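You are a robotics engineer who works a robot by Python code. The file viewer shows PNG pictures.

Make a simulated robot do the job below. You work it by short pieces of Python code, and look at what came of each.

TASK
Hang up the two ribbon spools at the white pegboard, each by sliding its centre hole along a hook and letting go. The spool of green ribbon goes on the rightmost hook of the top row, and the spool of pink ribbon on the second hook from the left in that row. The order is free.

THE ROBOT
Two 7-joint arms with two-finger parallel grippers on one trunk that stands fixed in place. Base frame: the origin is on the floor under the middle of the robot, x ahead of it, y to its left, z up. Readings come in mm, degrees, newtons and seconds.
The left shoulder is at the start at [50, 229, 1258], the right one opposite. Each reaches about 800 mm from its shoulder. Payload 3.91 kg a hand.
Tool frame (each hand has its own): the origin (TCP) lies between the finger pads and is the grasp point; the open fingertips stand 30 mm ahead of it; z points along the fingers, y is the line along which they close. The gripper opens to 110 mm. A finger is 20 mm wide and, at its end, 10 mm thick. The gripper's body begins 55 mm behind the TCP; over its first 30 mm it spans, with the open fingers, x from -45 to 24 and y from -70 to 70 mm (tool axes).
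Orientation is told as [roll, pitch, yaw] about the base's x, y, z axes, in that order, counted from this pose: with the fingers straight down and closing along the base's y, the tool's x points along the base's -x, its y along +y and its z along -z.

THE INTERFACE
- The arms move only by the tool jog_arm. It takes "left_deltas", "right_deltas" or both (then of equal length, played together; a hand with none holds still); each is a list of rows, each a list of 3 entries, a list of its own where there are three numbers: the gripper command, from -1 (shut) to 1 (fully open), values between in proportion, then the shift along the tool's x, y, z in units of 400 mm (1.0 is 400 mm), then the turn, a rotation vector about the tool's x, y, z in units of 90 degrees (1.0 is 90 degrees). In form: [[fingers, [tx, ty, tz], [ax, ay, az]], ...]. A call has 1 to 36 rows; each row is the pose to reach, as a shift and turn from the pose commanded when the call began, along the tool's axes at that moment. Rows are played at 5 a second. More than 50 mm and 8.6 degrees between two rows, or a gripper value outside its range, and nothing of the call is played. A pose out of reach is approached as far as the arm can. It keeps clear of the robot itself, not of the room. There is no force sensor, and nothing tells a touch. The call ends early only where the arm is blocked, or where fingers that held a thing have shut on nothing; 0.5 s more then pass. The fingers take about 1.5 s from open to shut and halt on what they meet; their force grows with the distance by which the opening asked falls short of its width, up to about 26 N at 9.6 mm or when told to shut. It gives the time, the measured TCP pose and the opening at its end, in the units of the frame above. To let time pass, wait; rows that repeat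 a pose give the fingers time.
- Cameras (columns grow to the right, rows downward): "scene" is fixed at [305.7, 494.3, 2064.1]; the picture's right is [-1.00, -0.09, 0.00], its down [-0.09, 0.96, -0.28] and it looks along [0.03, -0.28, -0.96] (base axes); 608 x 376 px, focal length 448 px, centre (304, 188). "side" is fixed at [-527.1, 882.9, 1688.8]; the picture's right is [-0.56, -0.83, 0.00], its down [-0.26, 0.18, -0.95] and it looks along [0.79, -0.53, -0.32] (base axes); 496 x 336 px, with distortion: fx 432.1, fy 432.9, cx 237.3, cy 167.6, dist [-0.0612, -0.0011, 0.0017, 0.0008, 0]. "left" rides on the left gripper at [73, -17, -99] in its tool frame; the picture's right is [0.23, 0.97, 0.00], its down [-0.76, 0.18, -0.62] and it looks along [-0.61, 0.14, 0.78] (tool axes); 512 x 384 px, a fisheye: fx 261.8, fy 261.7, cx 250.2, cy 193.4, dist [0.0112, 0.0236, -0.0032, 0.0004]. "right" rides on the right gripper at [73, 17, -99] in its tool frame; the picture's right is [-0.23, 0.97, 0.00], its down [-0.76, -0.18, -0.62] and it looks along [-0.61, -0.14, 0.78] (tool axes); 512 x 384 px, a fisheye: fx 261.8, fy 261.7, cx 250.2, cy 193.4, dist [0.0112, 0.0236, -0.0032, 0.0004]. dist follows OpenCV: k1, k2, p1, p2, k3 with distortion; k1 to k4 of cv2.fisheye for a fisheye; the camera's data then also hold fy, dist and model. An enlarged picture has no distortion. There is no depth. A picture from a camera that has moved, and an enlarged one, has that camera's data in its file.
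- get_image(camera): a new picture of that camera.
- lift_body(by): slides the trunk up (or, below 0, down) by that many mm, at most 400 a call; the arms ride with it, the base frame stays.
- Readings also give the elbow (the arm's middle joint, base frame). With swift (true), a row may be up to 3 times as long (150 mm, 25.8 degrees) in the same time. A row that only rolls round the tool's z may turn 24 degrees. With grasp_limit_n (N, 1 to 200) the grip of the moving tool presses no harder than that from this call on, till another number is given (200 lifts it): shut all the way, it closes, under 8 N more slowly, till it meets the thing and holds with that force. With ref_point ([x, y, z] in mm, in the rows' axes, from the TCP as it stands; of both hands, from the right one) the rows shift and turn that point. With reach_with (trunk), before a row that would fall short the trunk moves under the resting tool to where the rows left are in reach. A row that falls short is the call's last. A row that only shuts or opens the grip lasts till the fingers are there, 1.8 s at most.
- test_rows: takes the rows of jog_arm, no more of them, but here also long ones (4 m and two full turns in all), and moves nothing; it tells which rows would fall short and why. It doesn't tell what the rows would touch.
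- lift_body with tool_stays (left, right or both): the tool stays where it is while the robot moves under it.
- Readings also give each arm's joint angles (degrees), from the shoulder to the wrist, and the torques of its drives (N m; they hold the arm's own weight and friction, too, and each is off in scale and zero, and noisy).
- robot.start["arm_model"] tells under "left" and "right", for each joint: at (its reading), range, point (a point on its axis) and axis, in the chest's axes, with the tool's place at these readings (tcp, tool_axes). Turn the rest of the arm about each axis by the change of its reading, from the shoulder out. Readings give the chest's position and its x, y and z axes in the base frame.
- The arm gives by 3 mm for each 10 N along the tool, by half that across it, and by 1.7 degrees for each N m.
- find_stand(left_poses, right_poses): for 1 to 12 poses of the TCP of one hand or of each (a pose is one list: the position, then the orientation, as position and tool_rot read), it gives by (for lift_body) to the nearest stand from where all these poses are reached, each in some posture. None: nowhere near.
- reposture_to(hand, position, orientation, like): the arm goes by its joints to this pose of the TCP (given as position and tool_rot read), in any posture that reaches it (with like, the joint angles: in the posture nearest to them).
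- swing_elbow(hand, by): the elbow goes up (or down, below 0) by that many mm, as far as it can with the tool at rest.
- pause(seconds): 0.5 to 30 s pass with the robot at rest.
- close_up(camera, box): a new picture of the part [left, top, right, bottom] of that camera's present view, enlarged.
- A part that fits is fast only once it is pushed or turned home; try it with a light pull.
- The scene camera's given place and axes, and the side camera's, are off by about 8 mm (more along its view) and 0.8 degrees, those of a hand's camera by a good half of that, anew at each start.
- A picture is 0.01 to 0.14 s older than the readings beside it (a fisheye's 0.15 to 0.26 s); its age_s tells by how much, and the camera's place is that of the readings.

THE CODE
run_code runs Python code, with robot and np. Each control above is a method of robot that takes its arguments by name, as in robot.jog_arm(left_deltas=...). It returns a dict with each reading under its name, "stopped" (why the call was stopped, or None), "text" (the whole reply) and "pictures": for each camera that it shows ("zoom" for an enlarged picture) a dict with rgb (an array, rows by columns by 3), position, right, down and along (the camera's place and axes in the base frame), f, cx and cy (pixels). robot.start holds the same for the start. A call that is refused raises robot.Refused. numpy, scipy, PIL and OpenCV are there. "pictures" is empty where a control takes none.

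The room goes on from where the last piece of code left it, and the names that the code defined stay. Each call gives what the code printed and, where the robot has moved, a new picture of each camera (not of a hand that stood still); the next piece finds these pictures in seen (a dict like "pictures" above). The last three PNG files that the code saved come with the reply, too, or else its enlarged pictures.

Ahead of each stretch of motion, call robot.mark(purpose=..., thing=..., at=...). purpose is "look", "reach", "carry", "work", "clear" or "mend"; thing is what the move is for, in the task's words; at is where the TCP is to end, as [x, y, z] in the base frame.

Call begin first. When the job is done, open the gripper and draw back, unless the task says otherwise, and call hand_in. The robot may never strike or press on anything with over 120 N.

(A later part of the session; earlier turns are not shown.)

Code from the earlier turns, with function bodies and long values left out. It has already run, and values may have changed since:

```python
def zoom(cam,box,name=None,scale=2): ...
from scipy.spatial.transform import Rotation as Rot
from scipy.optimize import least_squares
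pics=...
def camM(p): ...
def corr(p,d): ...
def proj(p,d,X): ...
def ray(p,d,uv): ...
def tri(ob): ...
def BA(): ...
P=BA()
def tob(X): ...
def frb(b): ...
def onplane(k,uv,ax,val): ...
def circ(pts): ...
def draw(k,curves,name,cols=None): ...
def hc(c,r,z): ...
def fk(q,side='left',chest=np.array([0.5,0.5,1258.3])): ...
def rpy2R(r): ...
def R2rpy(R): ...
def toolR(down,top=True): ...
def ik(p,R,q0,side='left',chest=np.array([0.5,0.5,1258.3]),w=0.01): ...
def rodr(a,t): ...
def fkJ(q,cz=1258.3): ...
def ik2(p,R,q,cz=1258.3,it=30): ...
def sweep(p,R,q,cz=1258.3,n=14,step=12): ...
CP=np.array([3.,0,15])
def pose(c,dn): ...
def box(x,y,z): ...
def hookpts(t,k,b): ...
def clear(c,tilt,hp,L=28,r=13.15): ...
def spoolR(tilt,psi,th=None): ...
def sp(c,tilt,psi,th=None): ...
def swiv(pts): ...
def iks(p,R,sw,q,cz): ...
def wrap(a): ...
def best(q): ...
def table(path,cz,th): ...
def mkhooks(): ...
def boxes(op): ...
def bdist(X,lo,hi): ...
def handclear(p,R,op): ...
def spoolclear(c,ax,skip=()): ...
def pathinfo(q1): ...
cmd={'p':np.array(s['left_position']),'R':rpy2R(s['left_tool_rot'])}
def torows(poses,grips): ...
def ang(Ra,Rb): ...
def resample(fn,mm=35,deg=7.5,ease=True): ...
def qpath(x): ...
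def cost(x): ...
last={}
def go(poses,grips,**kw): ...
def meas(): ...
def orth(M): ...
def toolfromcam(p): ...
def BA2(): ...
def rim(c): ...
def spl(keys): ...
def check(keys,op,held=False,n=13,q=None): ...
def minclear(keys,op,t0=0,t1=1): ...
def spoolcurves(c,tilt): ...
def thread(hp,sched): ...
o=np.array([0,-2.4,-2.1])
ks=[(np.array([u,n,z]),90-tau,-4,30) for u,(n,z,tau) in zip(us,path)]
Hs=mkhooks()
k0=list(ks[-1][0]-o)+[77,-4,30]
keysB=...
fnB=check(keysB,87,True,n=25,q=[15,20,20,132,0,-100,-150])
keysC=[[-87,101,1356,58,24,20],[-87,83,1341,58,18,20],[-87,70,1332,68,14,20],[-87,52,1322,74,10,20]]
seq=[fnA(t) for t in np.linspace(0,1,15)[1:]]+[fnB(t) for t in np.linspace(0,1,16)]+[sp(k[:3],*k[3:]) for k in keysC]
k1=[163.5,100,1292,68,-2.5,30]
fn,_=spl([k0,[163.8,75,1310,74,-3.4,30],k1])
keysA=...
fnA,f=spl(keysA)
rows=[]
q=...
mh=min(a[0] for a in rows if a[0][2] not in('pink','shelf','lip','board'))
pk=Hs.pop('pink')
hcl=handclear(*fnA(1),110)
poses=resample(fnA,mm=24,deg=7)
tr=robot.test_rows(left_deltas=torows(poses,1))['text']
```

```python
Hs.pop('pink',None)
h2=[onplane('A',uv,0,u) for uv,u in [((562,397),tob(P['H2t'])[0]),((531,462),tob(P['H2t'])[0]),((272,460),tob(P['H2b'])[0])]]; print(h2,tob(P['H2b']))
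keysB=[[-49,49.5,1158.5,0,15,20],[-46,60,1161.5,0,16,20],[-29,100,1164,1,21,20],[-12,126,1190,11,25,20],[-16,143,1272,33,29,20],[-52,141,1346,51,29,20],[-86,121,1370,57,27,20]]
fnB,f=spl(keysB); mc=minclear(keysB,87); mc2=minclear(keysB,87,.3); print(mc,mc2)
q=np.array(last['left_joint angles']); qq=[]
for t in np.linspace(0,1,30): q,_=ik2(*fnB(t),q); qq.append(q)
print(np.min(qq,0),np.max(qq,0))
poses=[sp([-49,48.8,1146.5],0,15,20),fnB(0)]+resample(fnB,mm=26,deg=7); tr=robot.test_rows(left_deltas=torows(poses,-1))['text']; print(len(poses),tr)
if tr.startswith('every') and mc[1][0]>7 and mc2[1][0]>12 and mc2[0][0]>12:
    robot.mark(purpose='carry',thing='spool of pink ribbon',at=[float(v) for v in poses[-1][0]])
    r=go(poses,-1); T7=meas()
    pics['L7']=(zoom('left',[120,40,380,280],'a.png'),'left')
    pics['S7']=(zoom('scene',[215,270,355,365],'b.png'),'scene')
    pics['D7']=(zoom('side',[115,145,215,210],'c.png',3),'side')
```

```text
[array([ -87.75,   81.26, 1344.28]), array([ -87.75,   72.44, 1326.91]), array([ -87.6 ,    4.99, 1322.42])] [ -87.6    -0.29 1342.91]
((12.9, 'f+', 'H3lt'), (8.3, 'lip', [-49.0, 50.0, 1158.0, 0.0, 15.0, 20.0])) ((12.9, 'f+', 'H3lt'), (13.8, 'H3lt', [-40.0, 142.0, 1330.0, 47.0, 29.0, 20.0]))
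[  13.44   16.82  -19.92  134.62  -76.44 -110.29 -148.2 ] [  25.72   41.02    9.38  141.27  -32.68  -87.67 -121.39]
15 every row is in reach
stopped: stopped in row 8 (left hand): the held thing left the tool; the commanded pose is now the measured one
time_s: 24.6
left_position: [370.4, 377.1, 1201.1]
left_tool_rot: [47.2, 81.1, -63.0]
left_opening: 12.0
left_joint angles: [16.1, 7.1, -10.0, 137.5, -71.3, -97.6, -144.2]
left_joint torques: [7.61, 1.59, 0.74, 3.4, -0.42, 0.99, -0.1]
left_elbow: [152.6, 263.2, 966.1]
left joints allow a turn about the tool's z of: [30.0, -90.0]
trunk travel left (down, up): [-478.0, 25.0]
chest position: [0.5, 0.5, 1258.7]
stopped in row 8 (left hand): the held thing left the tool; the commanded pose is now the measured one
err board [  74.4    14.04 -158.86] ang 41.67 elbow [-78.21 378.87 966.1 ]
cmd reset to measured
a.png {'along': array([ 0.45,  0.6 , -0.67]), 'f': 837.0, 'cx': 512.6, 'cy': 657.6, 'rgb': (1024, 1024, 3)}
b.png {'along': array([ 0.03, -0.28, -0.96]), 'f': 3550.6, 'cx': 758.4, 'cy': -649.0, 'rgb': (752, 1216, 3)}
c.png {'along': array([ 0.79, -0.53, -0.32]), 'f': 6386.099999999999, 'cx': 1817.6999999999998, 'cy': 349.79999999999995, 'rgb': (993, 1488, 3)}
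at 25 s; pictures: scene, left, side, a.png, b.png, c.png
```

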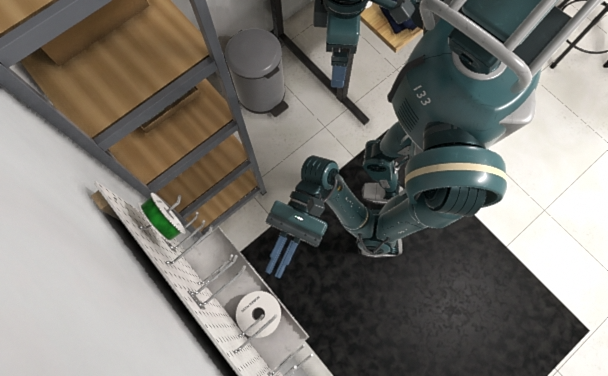

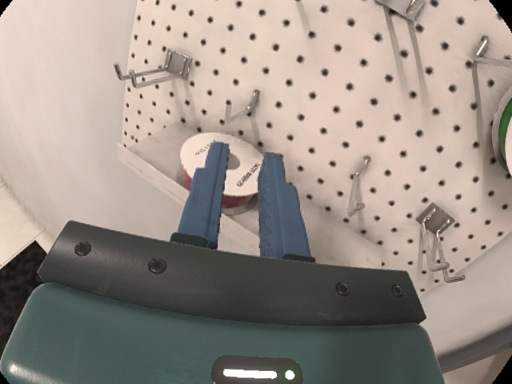

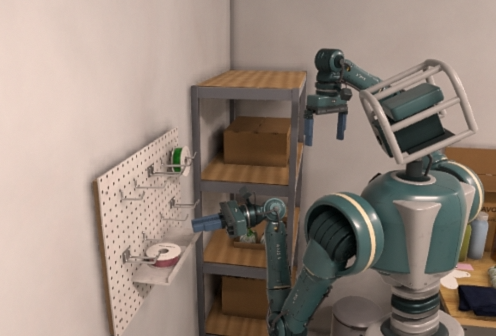

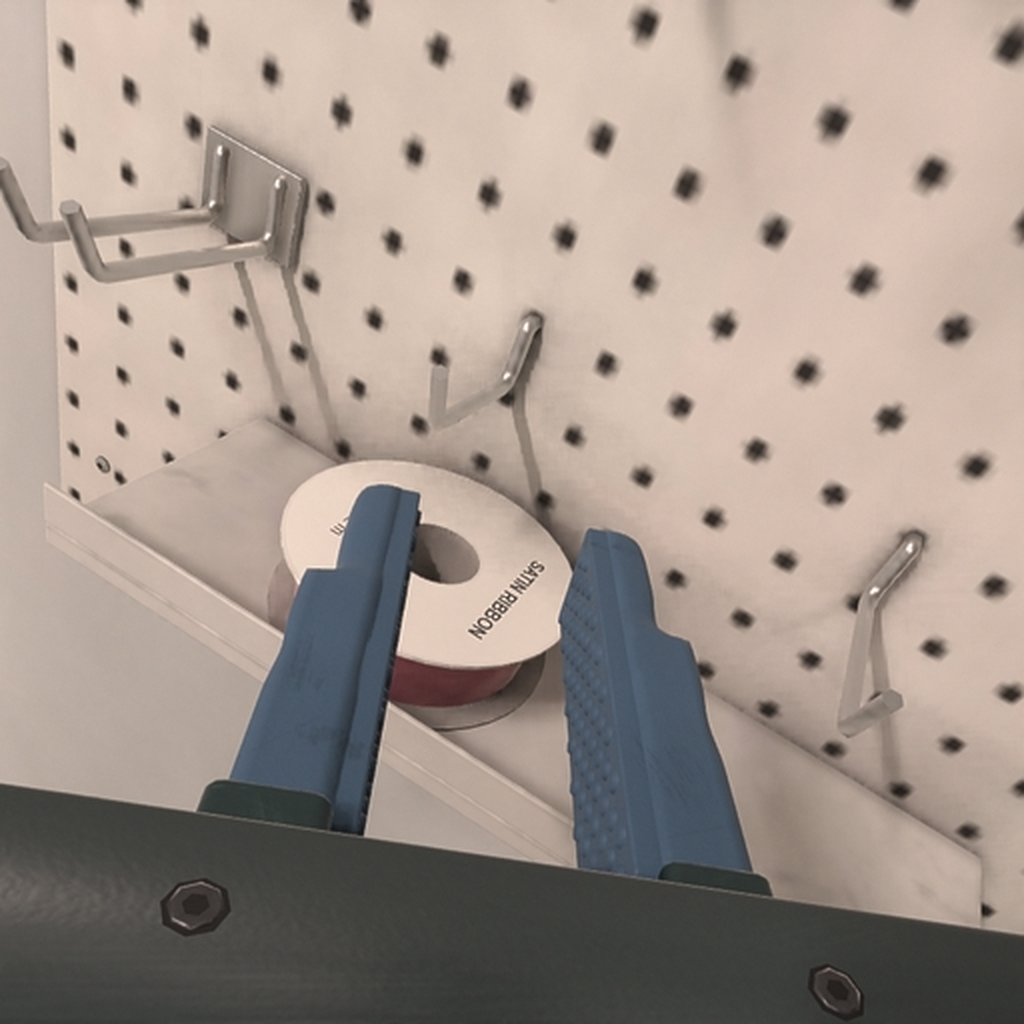

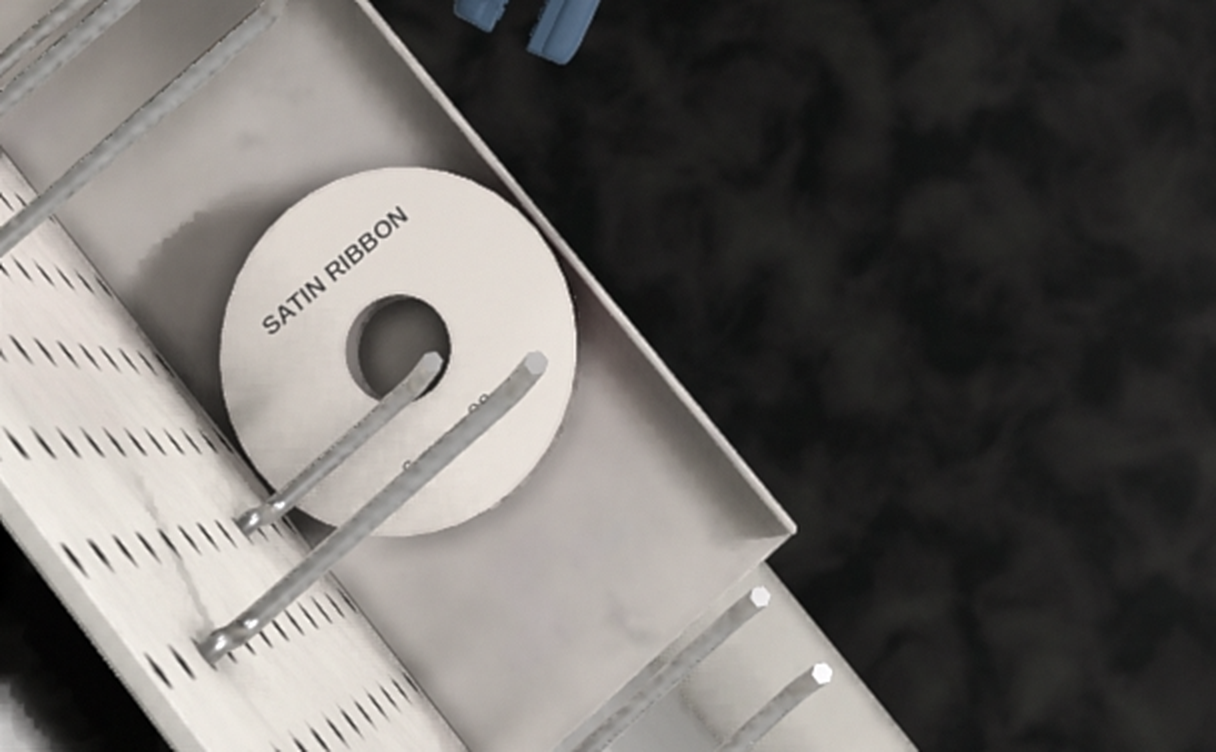

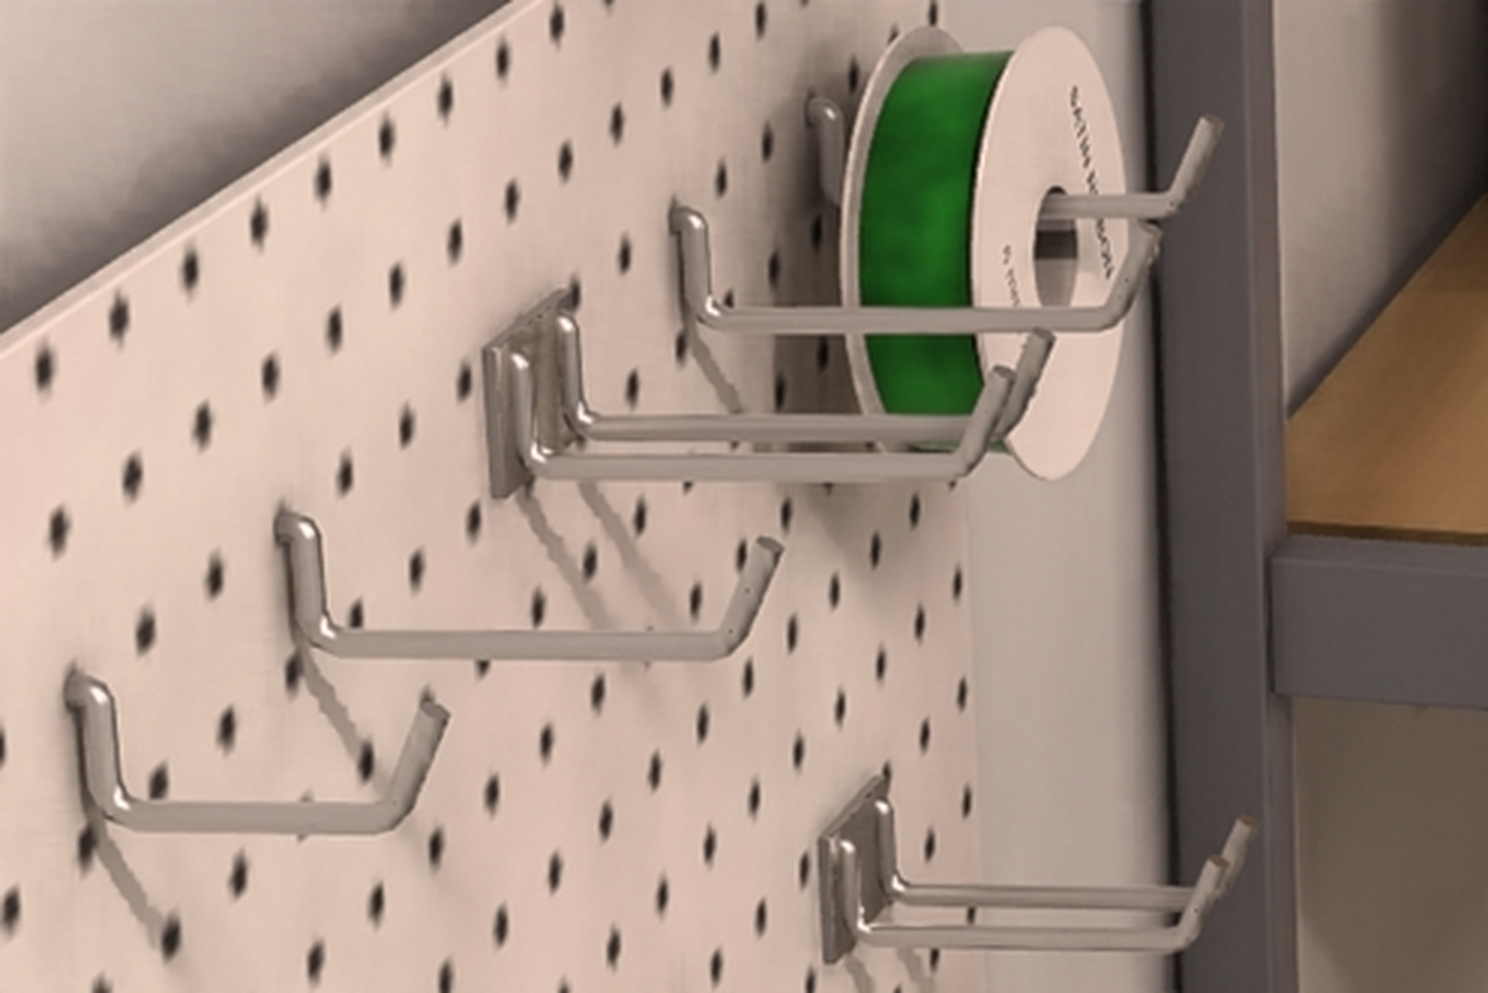

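```python
pics['D8']=(zoom('side',[130,220,220,285],'c.png',3),'side')
print('ages',{k:v['age_s'] for k,v in seen.items()})
print('pink at start',onplane('E',(590,239),2,1136.9),'gripped',onplane('S6',(514.5,386),2,1136.9),tob(tri({'S6':(514.5,386),'D6':(574,469)})[0]),'now',onplane('S7',(399,349),2,1136.9))
print('lip',tob(P['lipL']),tob(P['lipR']),'board',tob(P['shBL']),tob(P['shBR']),tob(P['Lpb']))
print('lip edges',[onplane('S7',uv,2,1122.4) for uv in [(598,290),(605,286)]])
pg,Rg=sp([-49,48.5,1137.6],0,15,20)
for t,a,b in [([23.2,45.2,-64.1],(505,37),(967,88)),([23.1,24.6,-64],(573,85),(963,138)),([23.1,-25.3,-64.3],(741,204),(953,272)),([22.8,-45.9,-64.4],(811,253),(949,330))]:
    X,e=tri({'S6':a,'D6':b}); print('screw actual-cmd',tob(X)-tob(pg+Rg@np.array(t)),e)
draw('D6',spoolcurves(onplane('S6',(514.5,386),2,1136.9),0),'a.png')
draw('D8',spoolcurves(onplane('S7',(399,349),2,1136.9),0),'b.png')
```

```text
c.png {'along': array([ 0.79, -0.53, -0.32]), 'f': 6525.900000000001, 'cx': 1691.3999999999999, 'cy': -790.5, 'rgb': (993, 1488, 3)}
ages {'scene': 0.068, 'right': 0.242, 'left': 0.191, 'side': 0.129}
pink at start [ -49.83   47.42 1136.9 ] gripped [ -50.06   48.14 1136.9 ] [ -50.02   48.22 1136.74] now [ -51.05   48.41 1136.9 ]
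lip [-148.14   95.68 1121.87] [ 147.34   94.77 1122.85] board [-148.25    0.22 1108.14] [ 147.43   -0.44 1109.09] [ -63.23   -0.01 1191.92]
lip edges [array([ -71.45,   95.29, 1122.4 ]), array([ -71.84,   97.29, 1122.4 ])]
screw actual-cmd [-0.57 -1.08  0.66] [0.1, 0.1]
screw actual-cmd [-0.49 -0.94  1.09] [0.1, 0.1]
screw actual-cmd [-0.6  -0.97  0.86] [0.0, 0.0]
screw actual-cmd [-0.48 -1.02  1.12] [0.0, 0.0]
at 25 s; pictures: c.png, a.png, b.png
```

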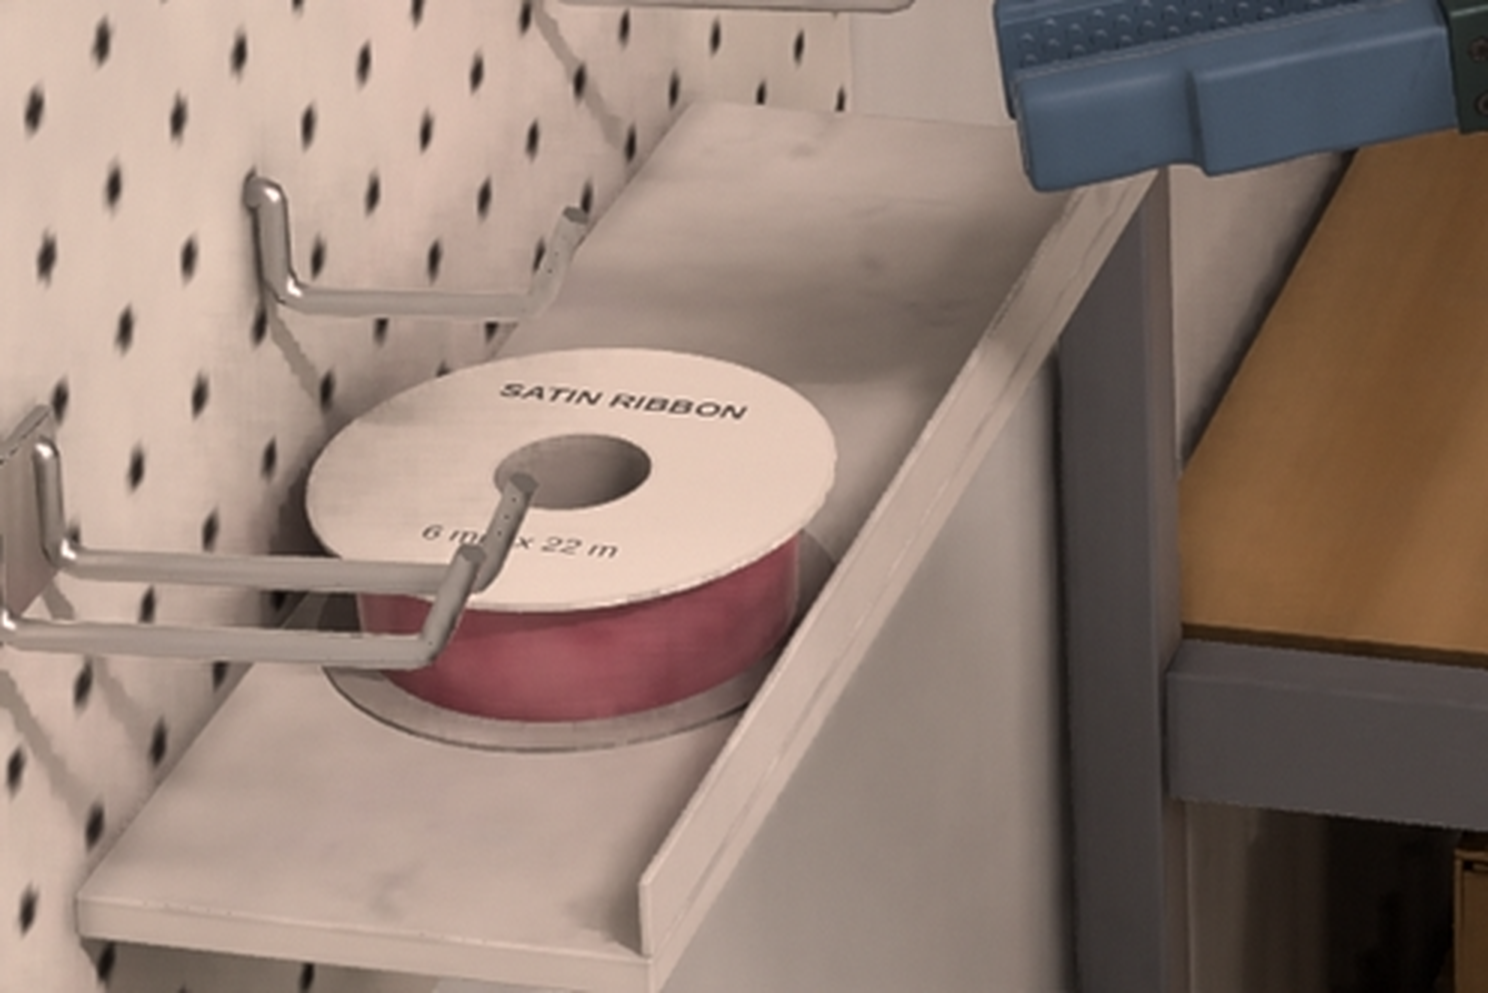

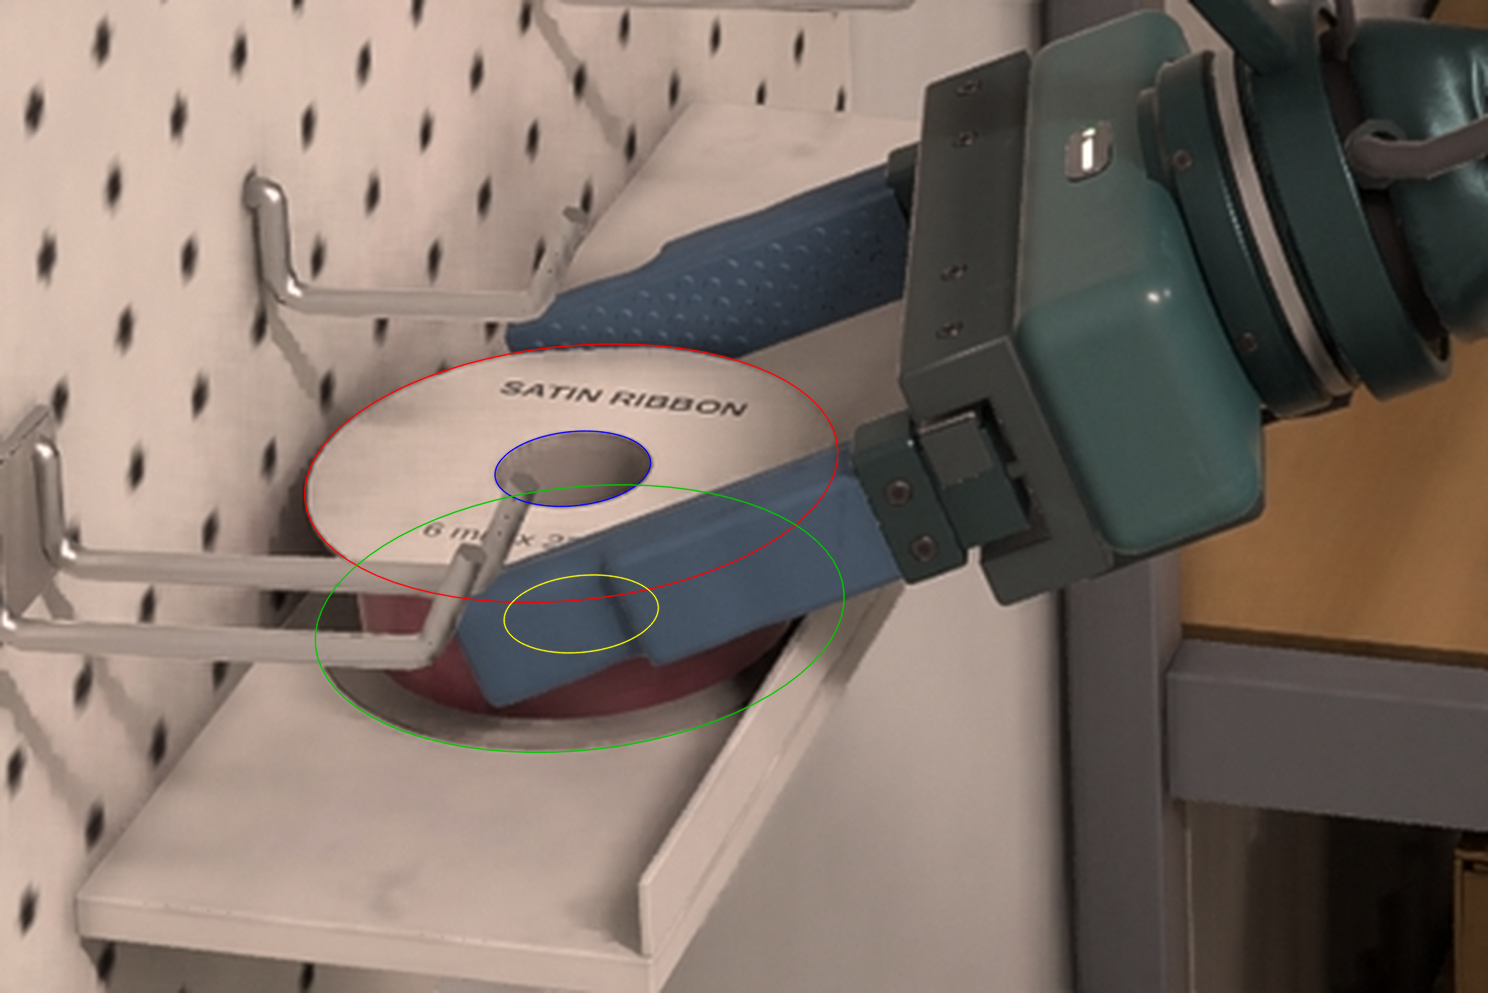

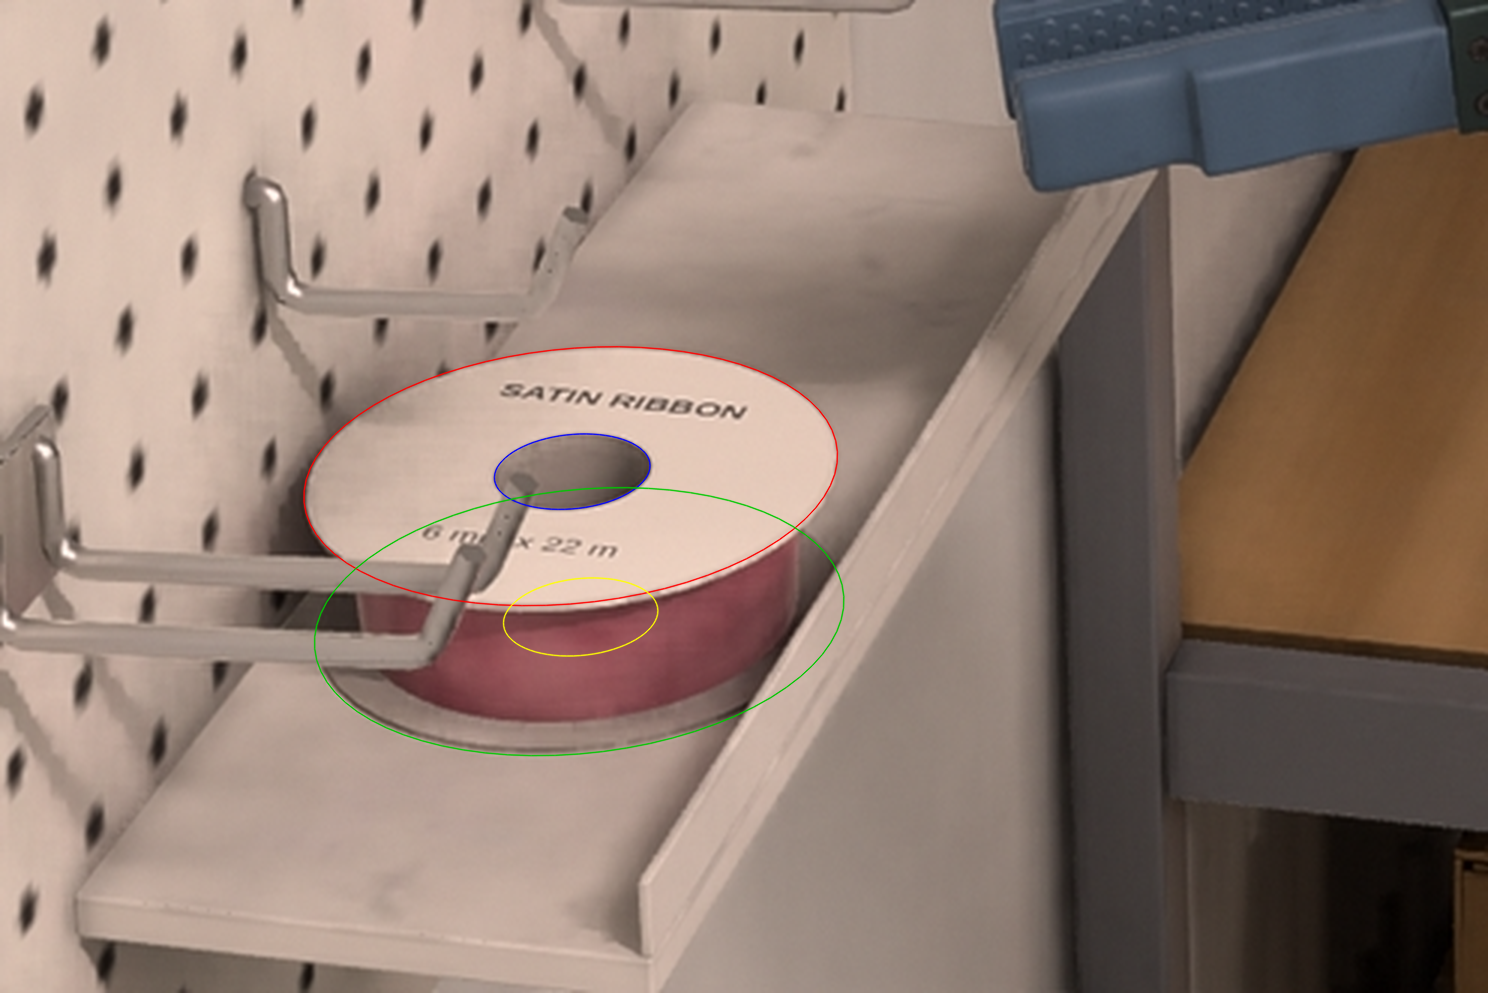

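```python
pc=onplane('S7',(399,349),2,1136.9); Hs['pink']=rim(pc)
rs_=least_squares(lambda k:Rot.from_matrix(spoolR(k[0],k[1],k[2]).T@cmd['R']).as_rotvec(),[15,26,20]).x
kc=list(tob(cmd['p']+cmd['R']@CP))+list(rs_); print(np.array(kc))
kmid=[-35,90,1168,1,20,20]; kg=[-50.5,48.8,1135,0,18,21]
fa,_=spl([kc,kmid]); fb,_=spl([kmid,[-44.5,67,1145,0,18.3,20.7],kg])
poses=[fa(t) for t in np.linspace(0,1,8)[1:]**1.25]+[fb(t) for t in (.25,.52,.8,1)]
cl=[handclear(*p,110)[0] for p in poses]; print(cl, handclear(*poses[-1],110))
tr=robot.test_rows(left_deltas=torows(poses,1))['text']; print(tr)
if tr.startswith('every') and min(cl)[0]>5:
    robot.mark(purpose='mend',thing='spool of pink ribbon',at=[float(v) for v in poses[-1][0]])
    r=go(poses+[poses[-1]],[1]*len(poses)+[-1]); T9=meas()
    pics['L9']=(zoom('left',[120,40,380,280],'a.png'),'left')
    pics['S9']=(zoom('scene',[200,265,340,360],'b.png'),'scene')
    pics['D9']=(zoom('side',[130,220,220,285],'c.png',3),'side')
```

```text
[ -11.35  130.6  1202.49   15.05   25.92   19.67]
[(20.3, 'f+', 'Lgt'), (21.3, 'f+', 'Lgt'), (22.5, 'f+', 'Lgt'), (20.5, 'fb+', 'Lgt'), (20.1, 'fb+', 'Lgt'), (21.5, 'fb+', 'Lgt'), (23.6, 'fb+', 'Lgt'), (15.8, 'f-', 'pink'), (11.0, 'f-', 'pink'), (9.0, 'fb-', 'lip'), (6.0, 'fb-', 'lip')] [(6.0, 'fb-', 'lip'), (9.3, 'f-', 'lip')]
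every row is in reach
stopped: None
time_s: 28.3
left_position: [399.1, 464.3, 1136.3]
left_tool_rot: [0.1, 69.0, -116.8]
left_opening: 87.0
left_joint angles: [12.8, 10.4, 12.6, 132.0, -40.4, -91.8, -151.4]
left_joint torques: [7.7, 3.55, 0.45, 4.12, -0.5, 0.87, -0.05]
left_elbow: [137.6, 288.2, 967.0]
left joints allow a turn about the tool's z of: [90.0, -60.0]
trunk travel left (down, up): [-478.0, 25.0]
chest position: [0.5, 0.5, 1258.7]
err board [-0.26 -0.77 -1.27] ang 0.11 elbow [-106.49  371.8   967.  ]
a.png {'along': array([ 0.36,  0.39, -0.85]), 'f': 837.0, 'cx': 512.6, 'cy': 657.6, 'rgb': (1024, 1024, 3)}
b.png {'along': array([ 0.03, -0.28, -0.96]), 'f': 3550.6, 'cx': 877.2, 'cy': -609.6, 'rgb': (752, 1216, 3)}
c.png {'along': array([ 0.79, -0.53, -0.32]), 'f': 6525.900000000001, 'cx': 1691.3999999999999, 'cy': -790.5, 'rgb': (993, 1488, 3)}
at 28 s; pictures: scene, left, side, a.png, b.png, c.png
```

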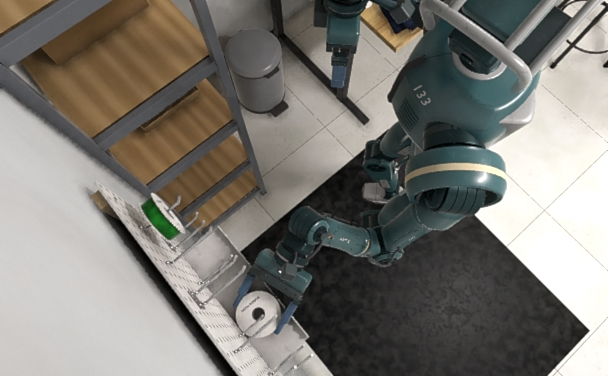

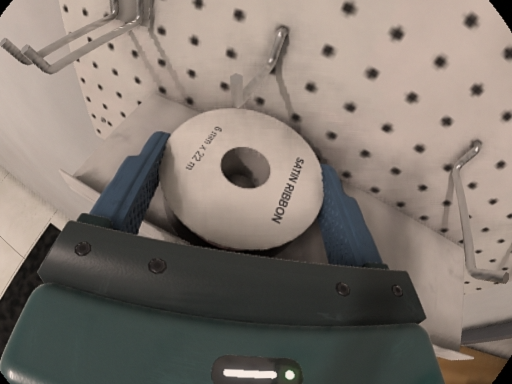

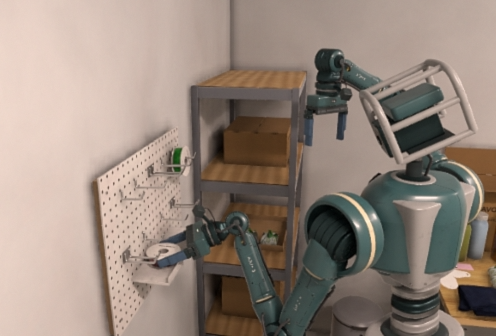

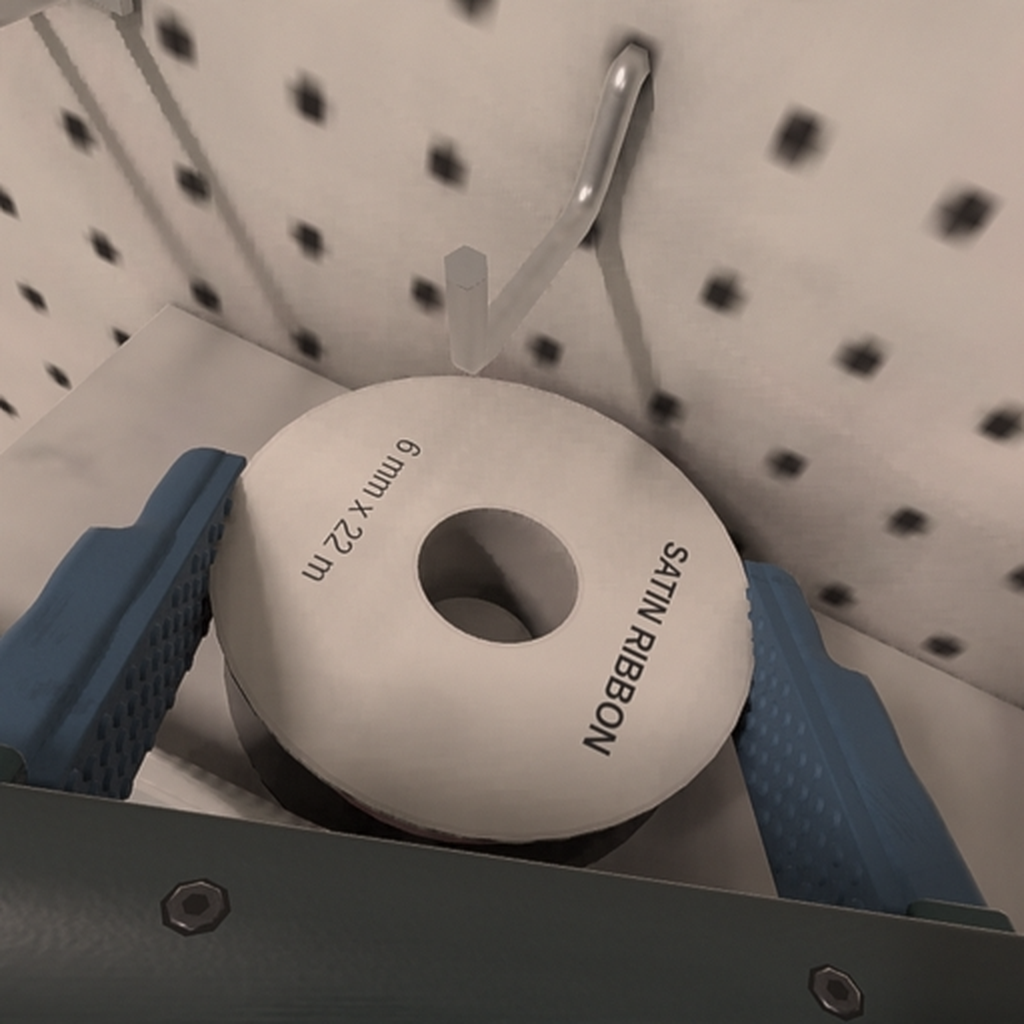

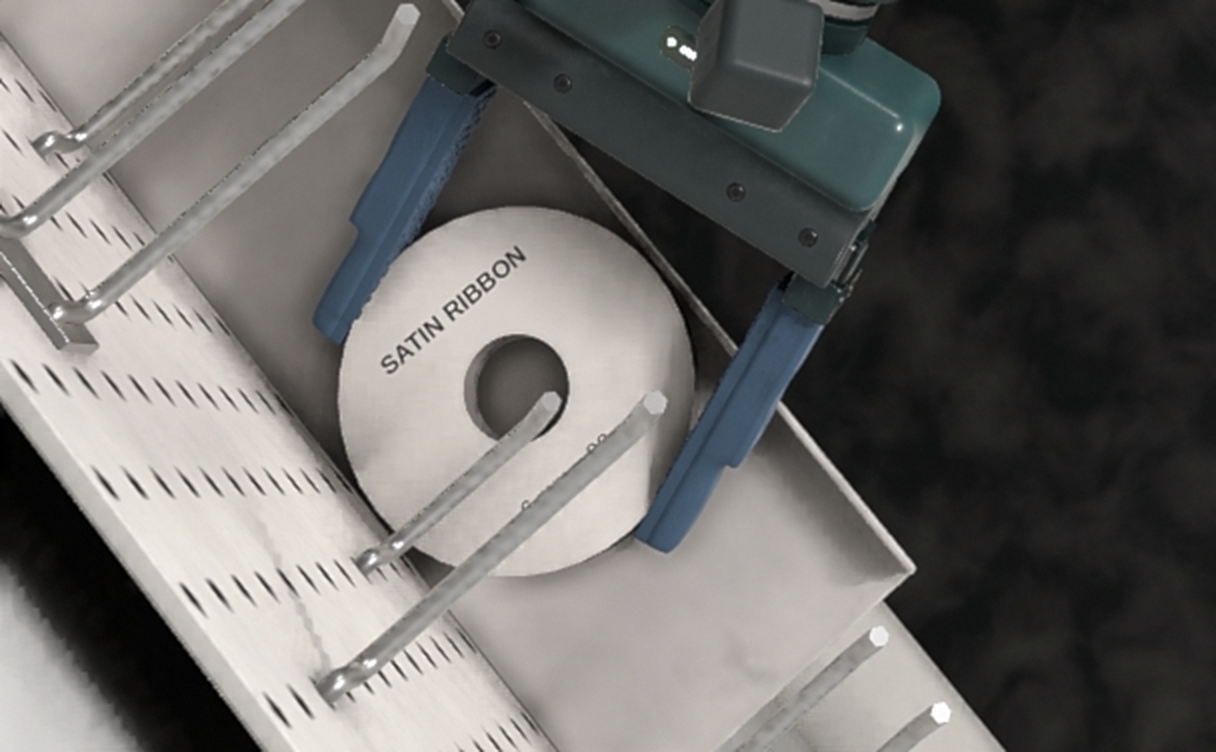

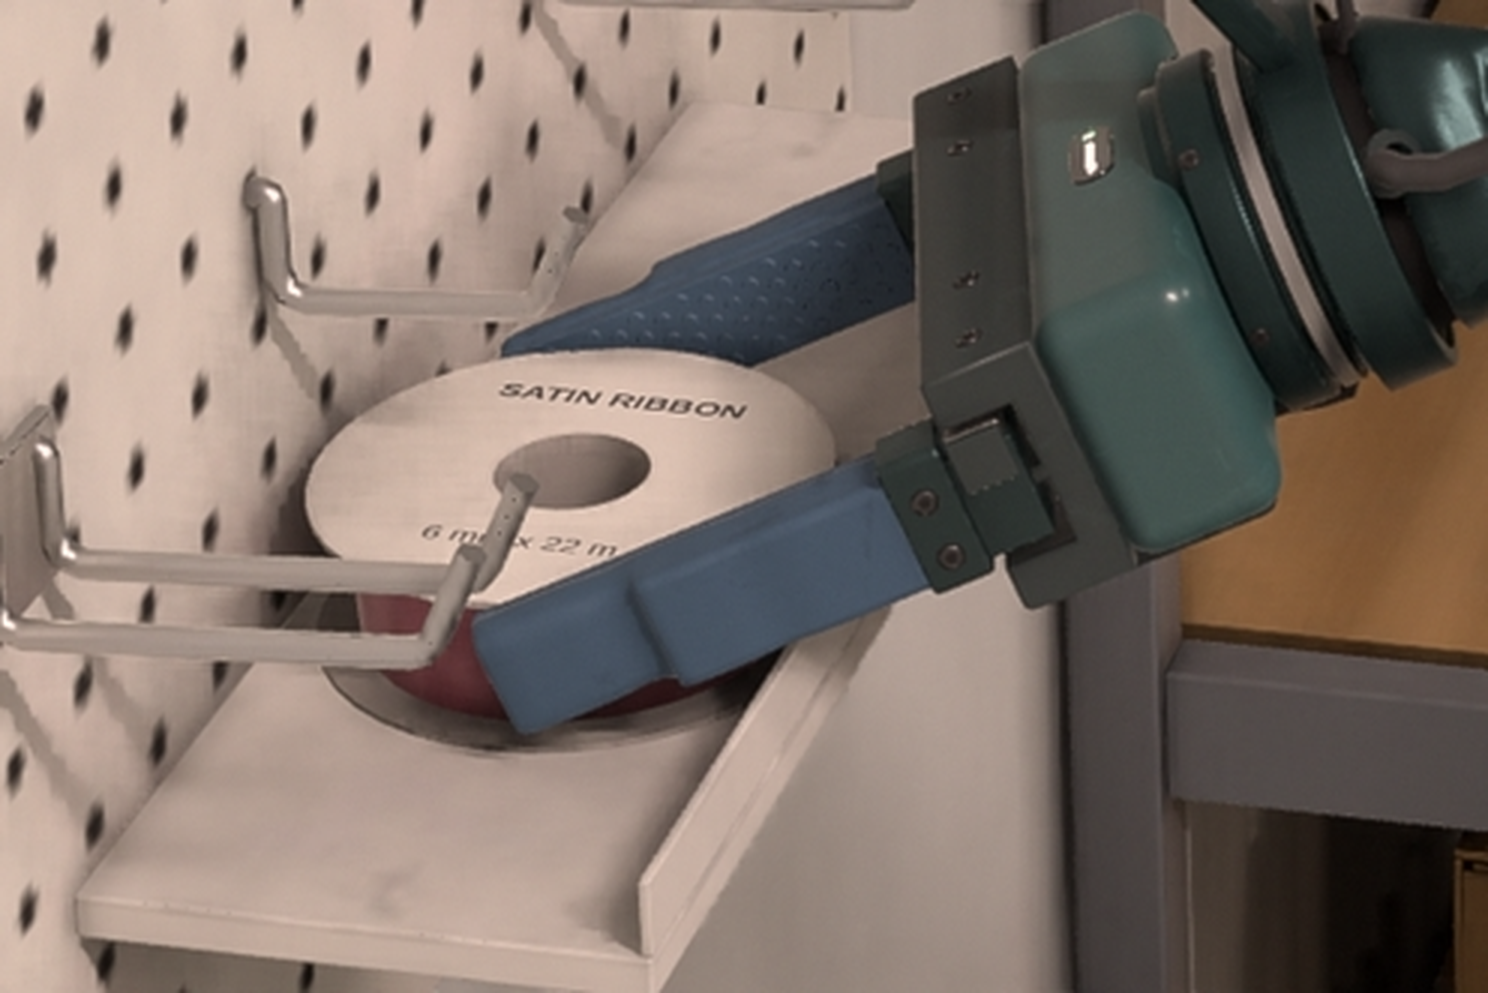

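```python
kl=[-50.5,48.0,1159,0,18,21]
poses=[sp([-50.5,n,z],0,18,21) for n,z in [(48.3,1139),(48,1146),(48,1154),(48,1159)]]
robot.mark(purpose='carry',thing='spool of pink ribbon',at=[float(v) for v in poses[-1][0]])
r=go(poses,-1)
pics['L10']=(zoom('left',[120,40,380,280],'a.png'),'left')
pics['S10']=(zoom('scene',[200,265,340,360],'b.png'),'scene')
pics['D10']=(zoom('side',[130,220,220,285],'c.png',3),'side')
cv_=spoolcurves(pc+[0,-.8,24],0); draw('S10',cv_,'b.png'); draw('D10',cv_,'c.png')
```

```text
stopped: None
time_s: 29.5
left_position: [399.0, 465.3, 1161.3]
left_tool_rot: [0.1, 69.0, -116.8]
left_opening: 87.0
left_joint angles: [17.2, 11.8, 12.5, 132.7, -39.8, -95.7, -155.0]
left_joint torques: [8.22, 3.95, 0.16, 3.83, -0.53, 0.88, -0.04]
left_elbow: [157.6, 294.5, 973.9]
left joints allow a turn about the tool's z of: [60.0, -120.0]
trunk travel left (down, up): [-478.0, 25.0]
chest position: [0.5, 0.5, 1258.7]
err board [-1.04 -0.61 -0.27] ang 0.11 elbow [-96.8 353.2 973.9]
a.png {'along': array([ 0.36,  0.39, -0.85]), 'f': 837.0, 'cx': 512.6, 'cy': 657.6, 'rgb': (1024, 1024, 3)}
b.png {'along': array([ 0.03, -0.28, -0.96]), 'f': 3550.6, 'cx': 877.2, 'cy': -609.6, 'rgb': (752, 1216, 3)}
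c.png {'along': array([ 0.79, -0.53, -0.32]), 'f': 6525.900000000001, 'cx': 1691.3999999999999, 'cy': -790.5, 'rgb': (993, 1488, 3)}
at 29 s; pictures: scene, left, side, a.png, b.png, c.png
```

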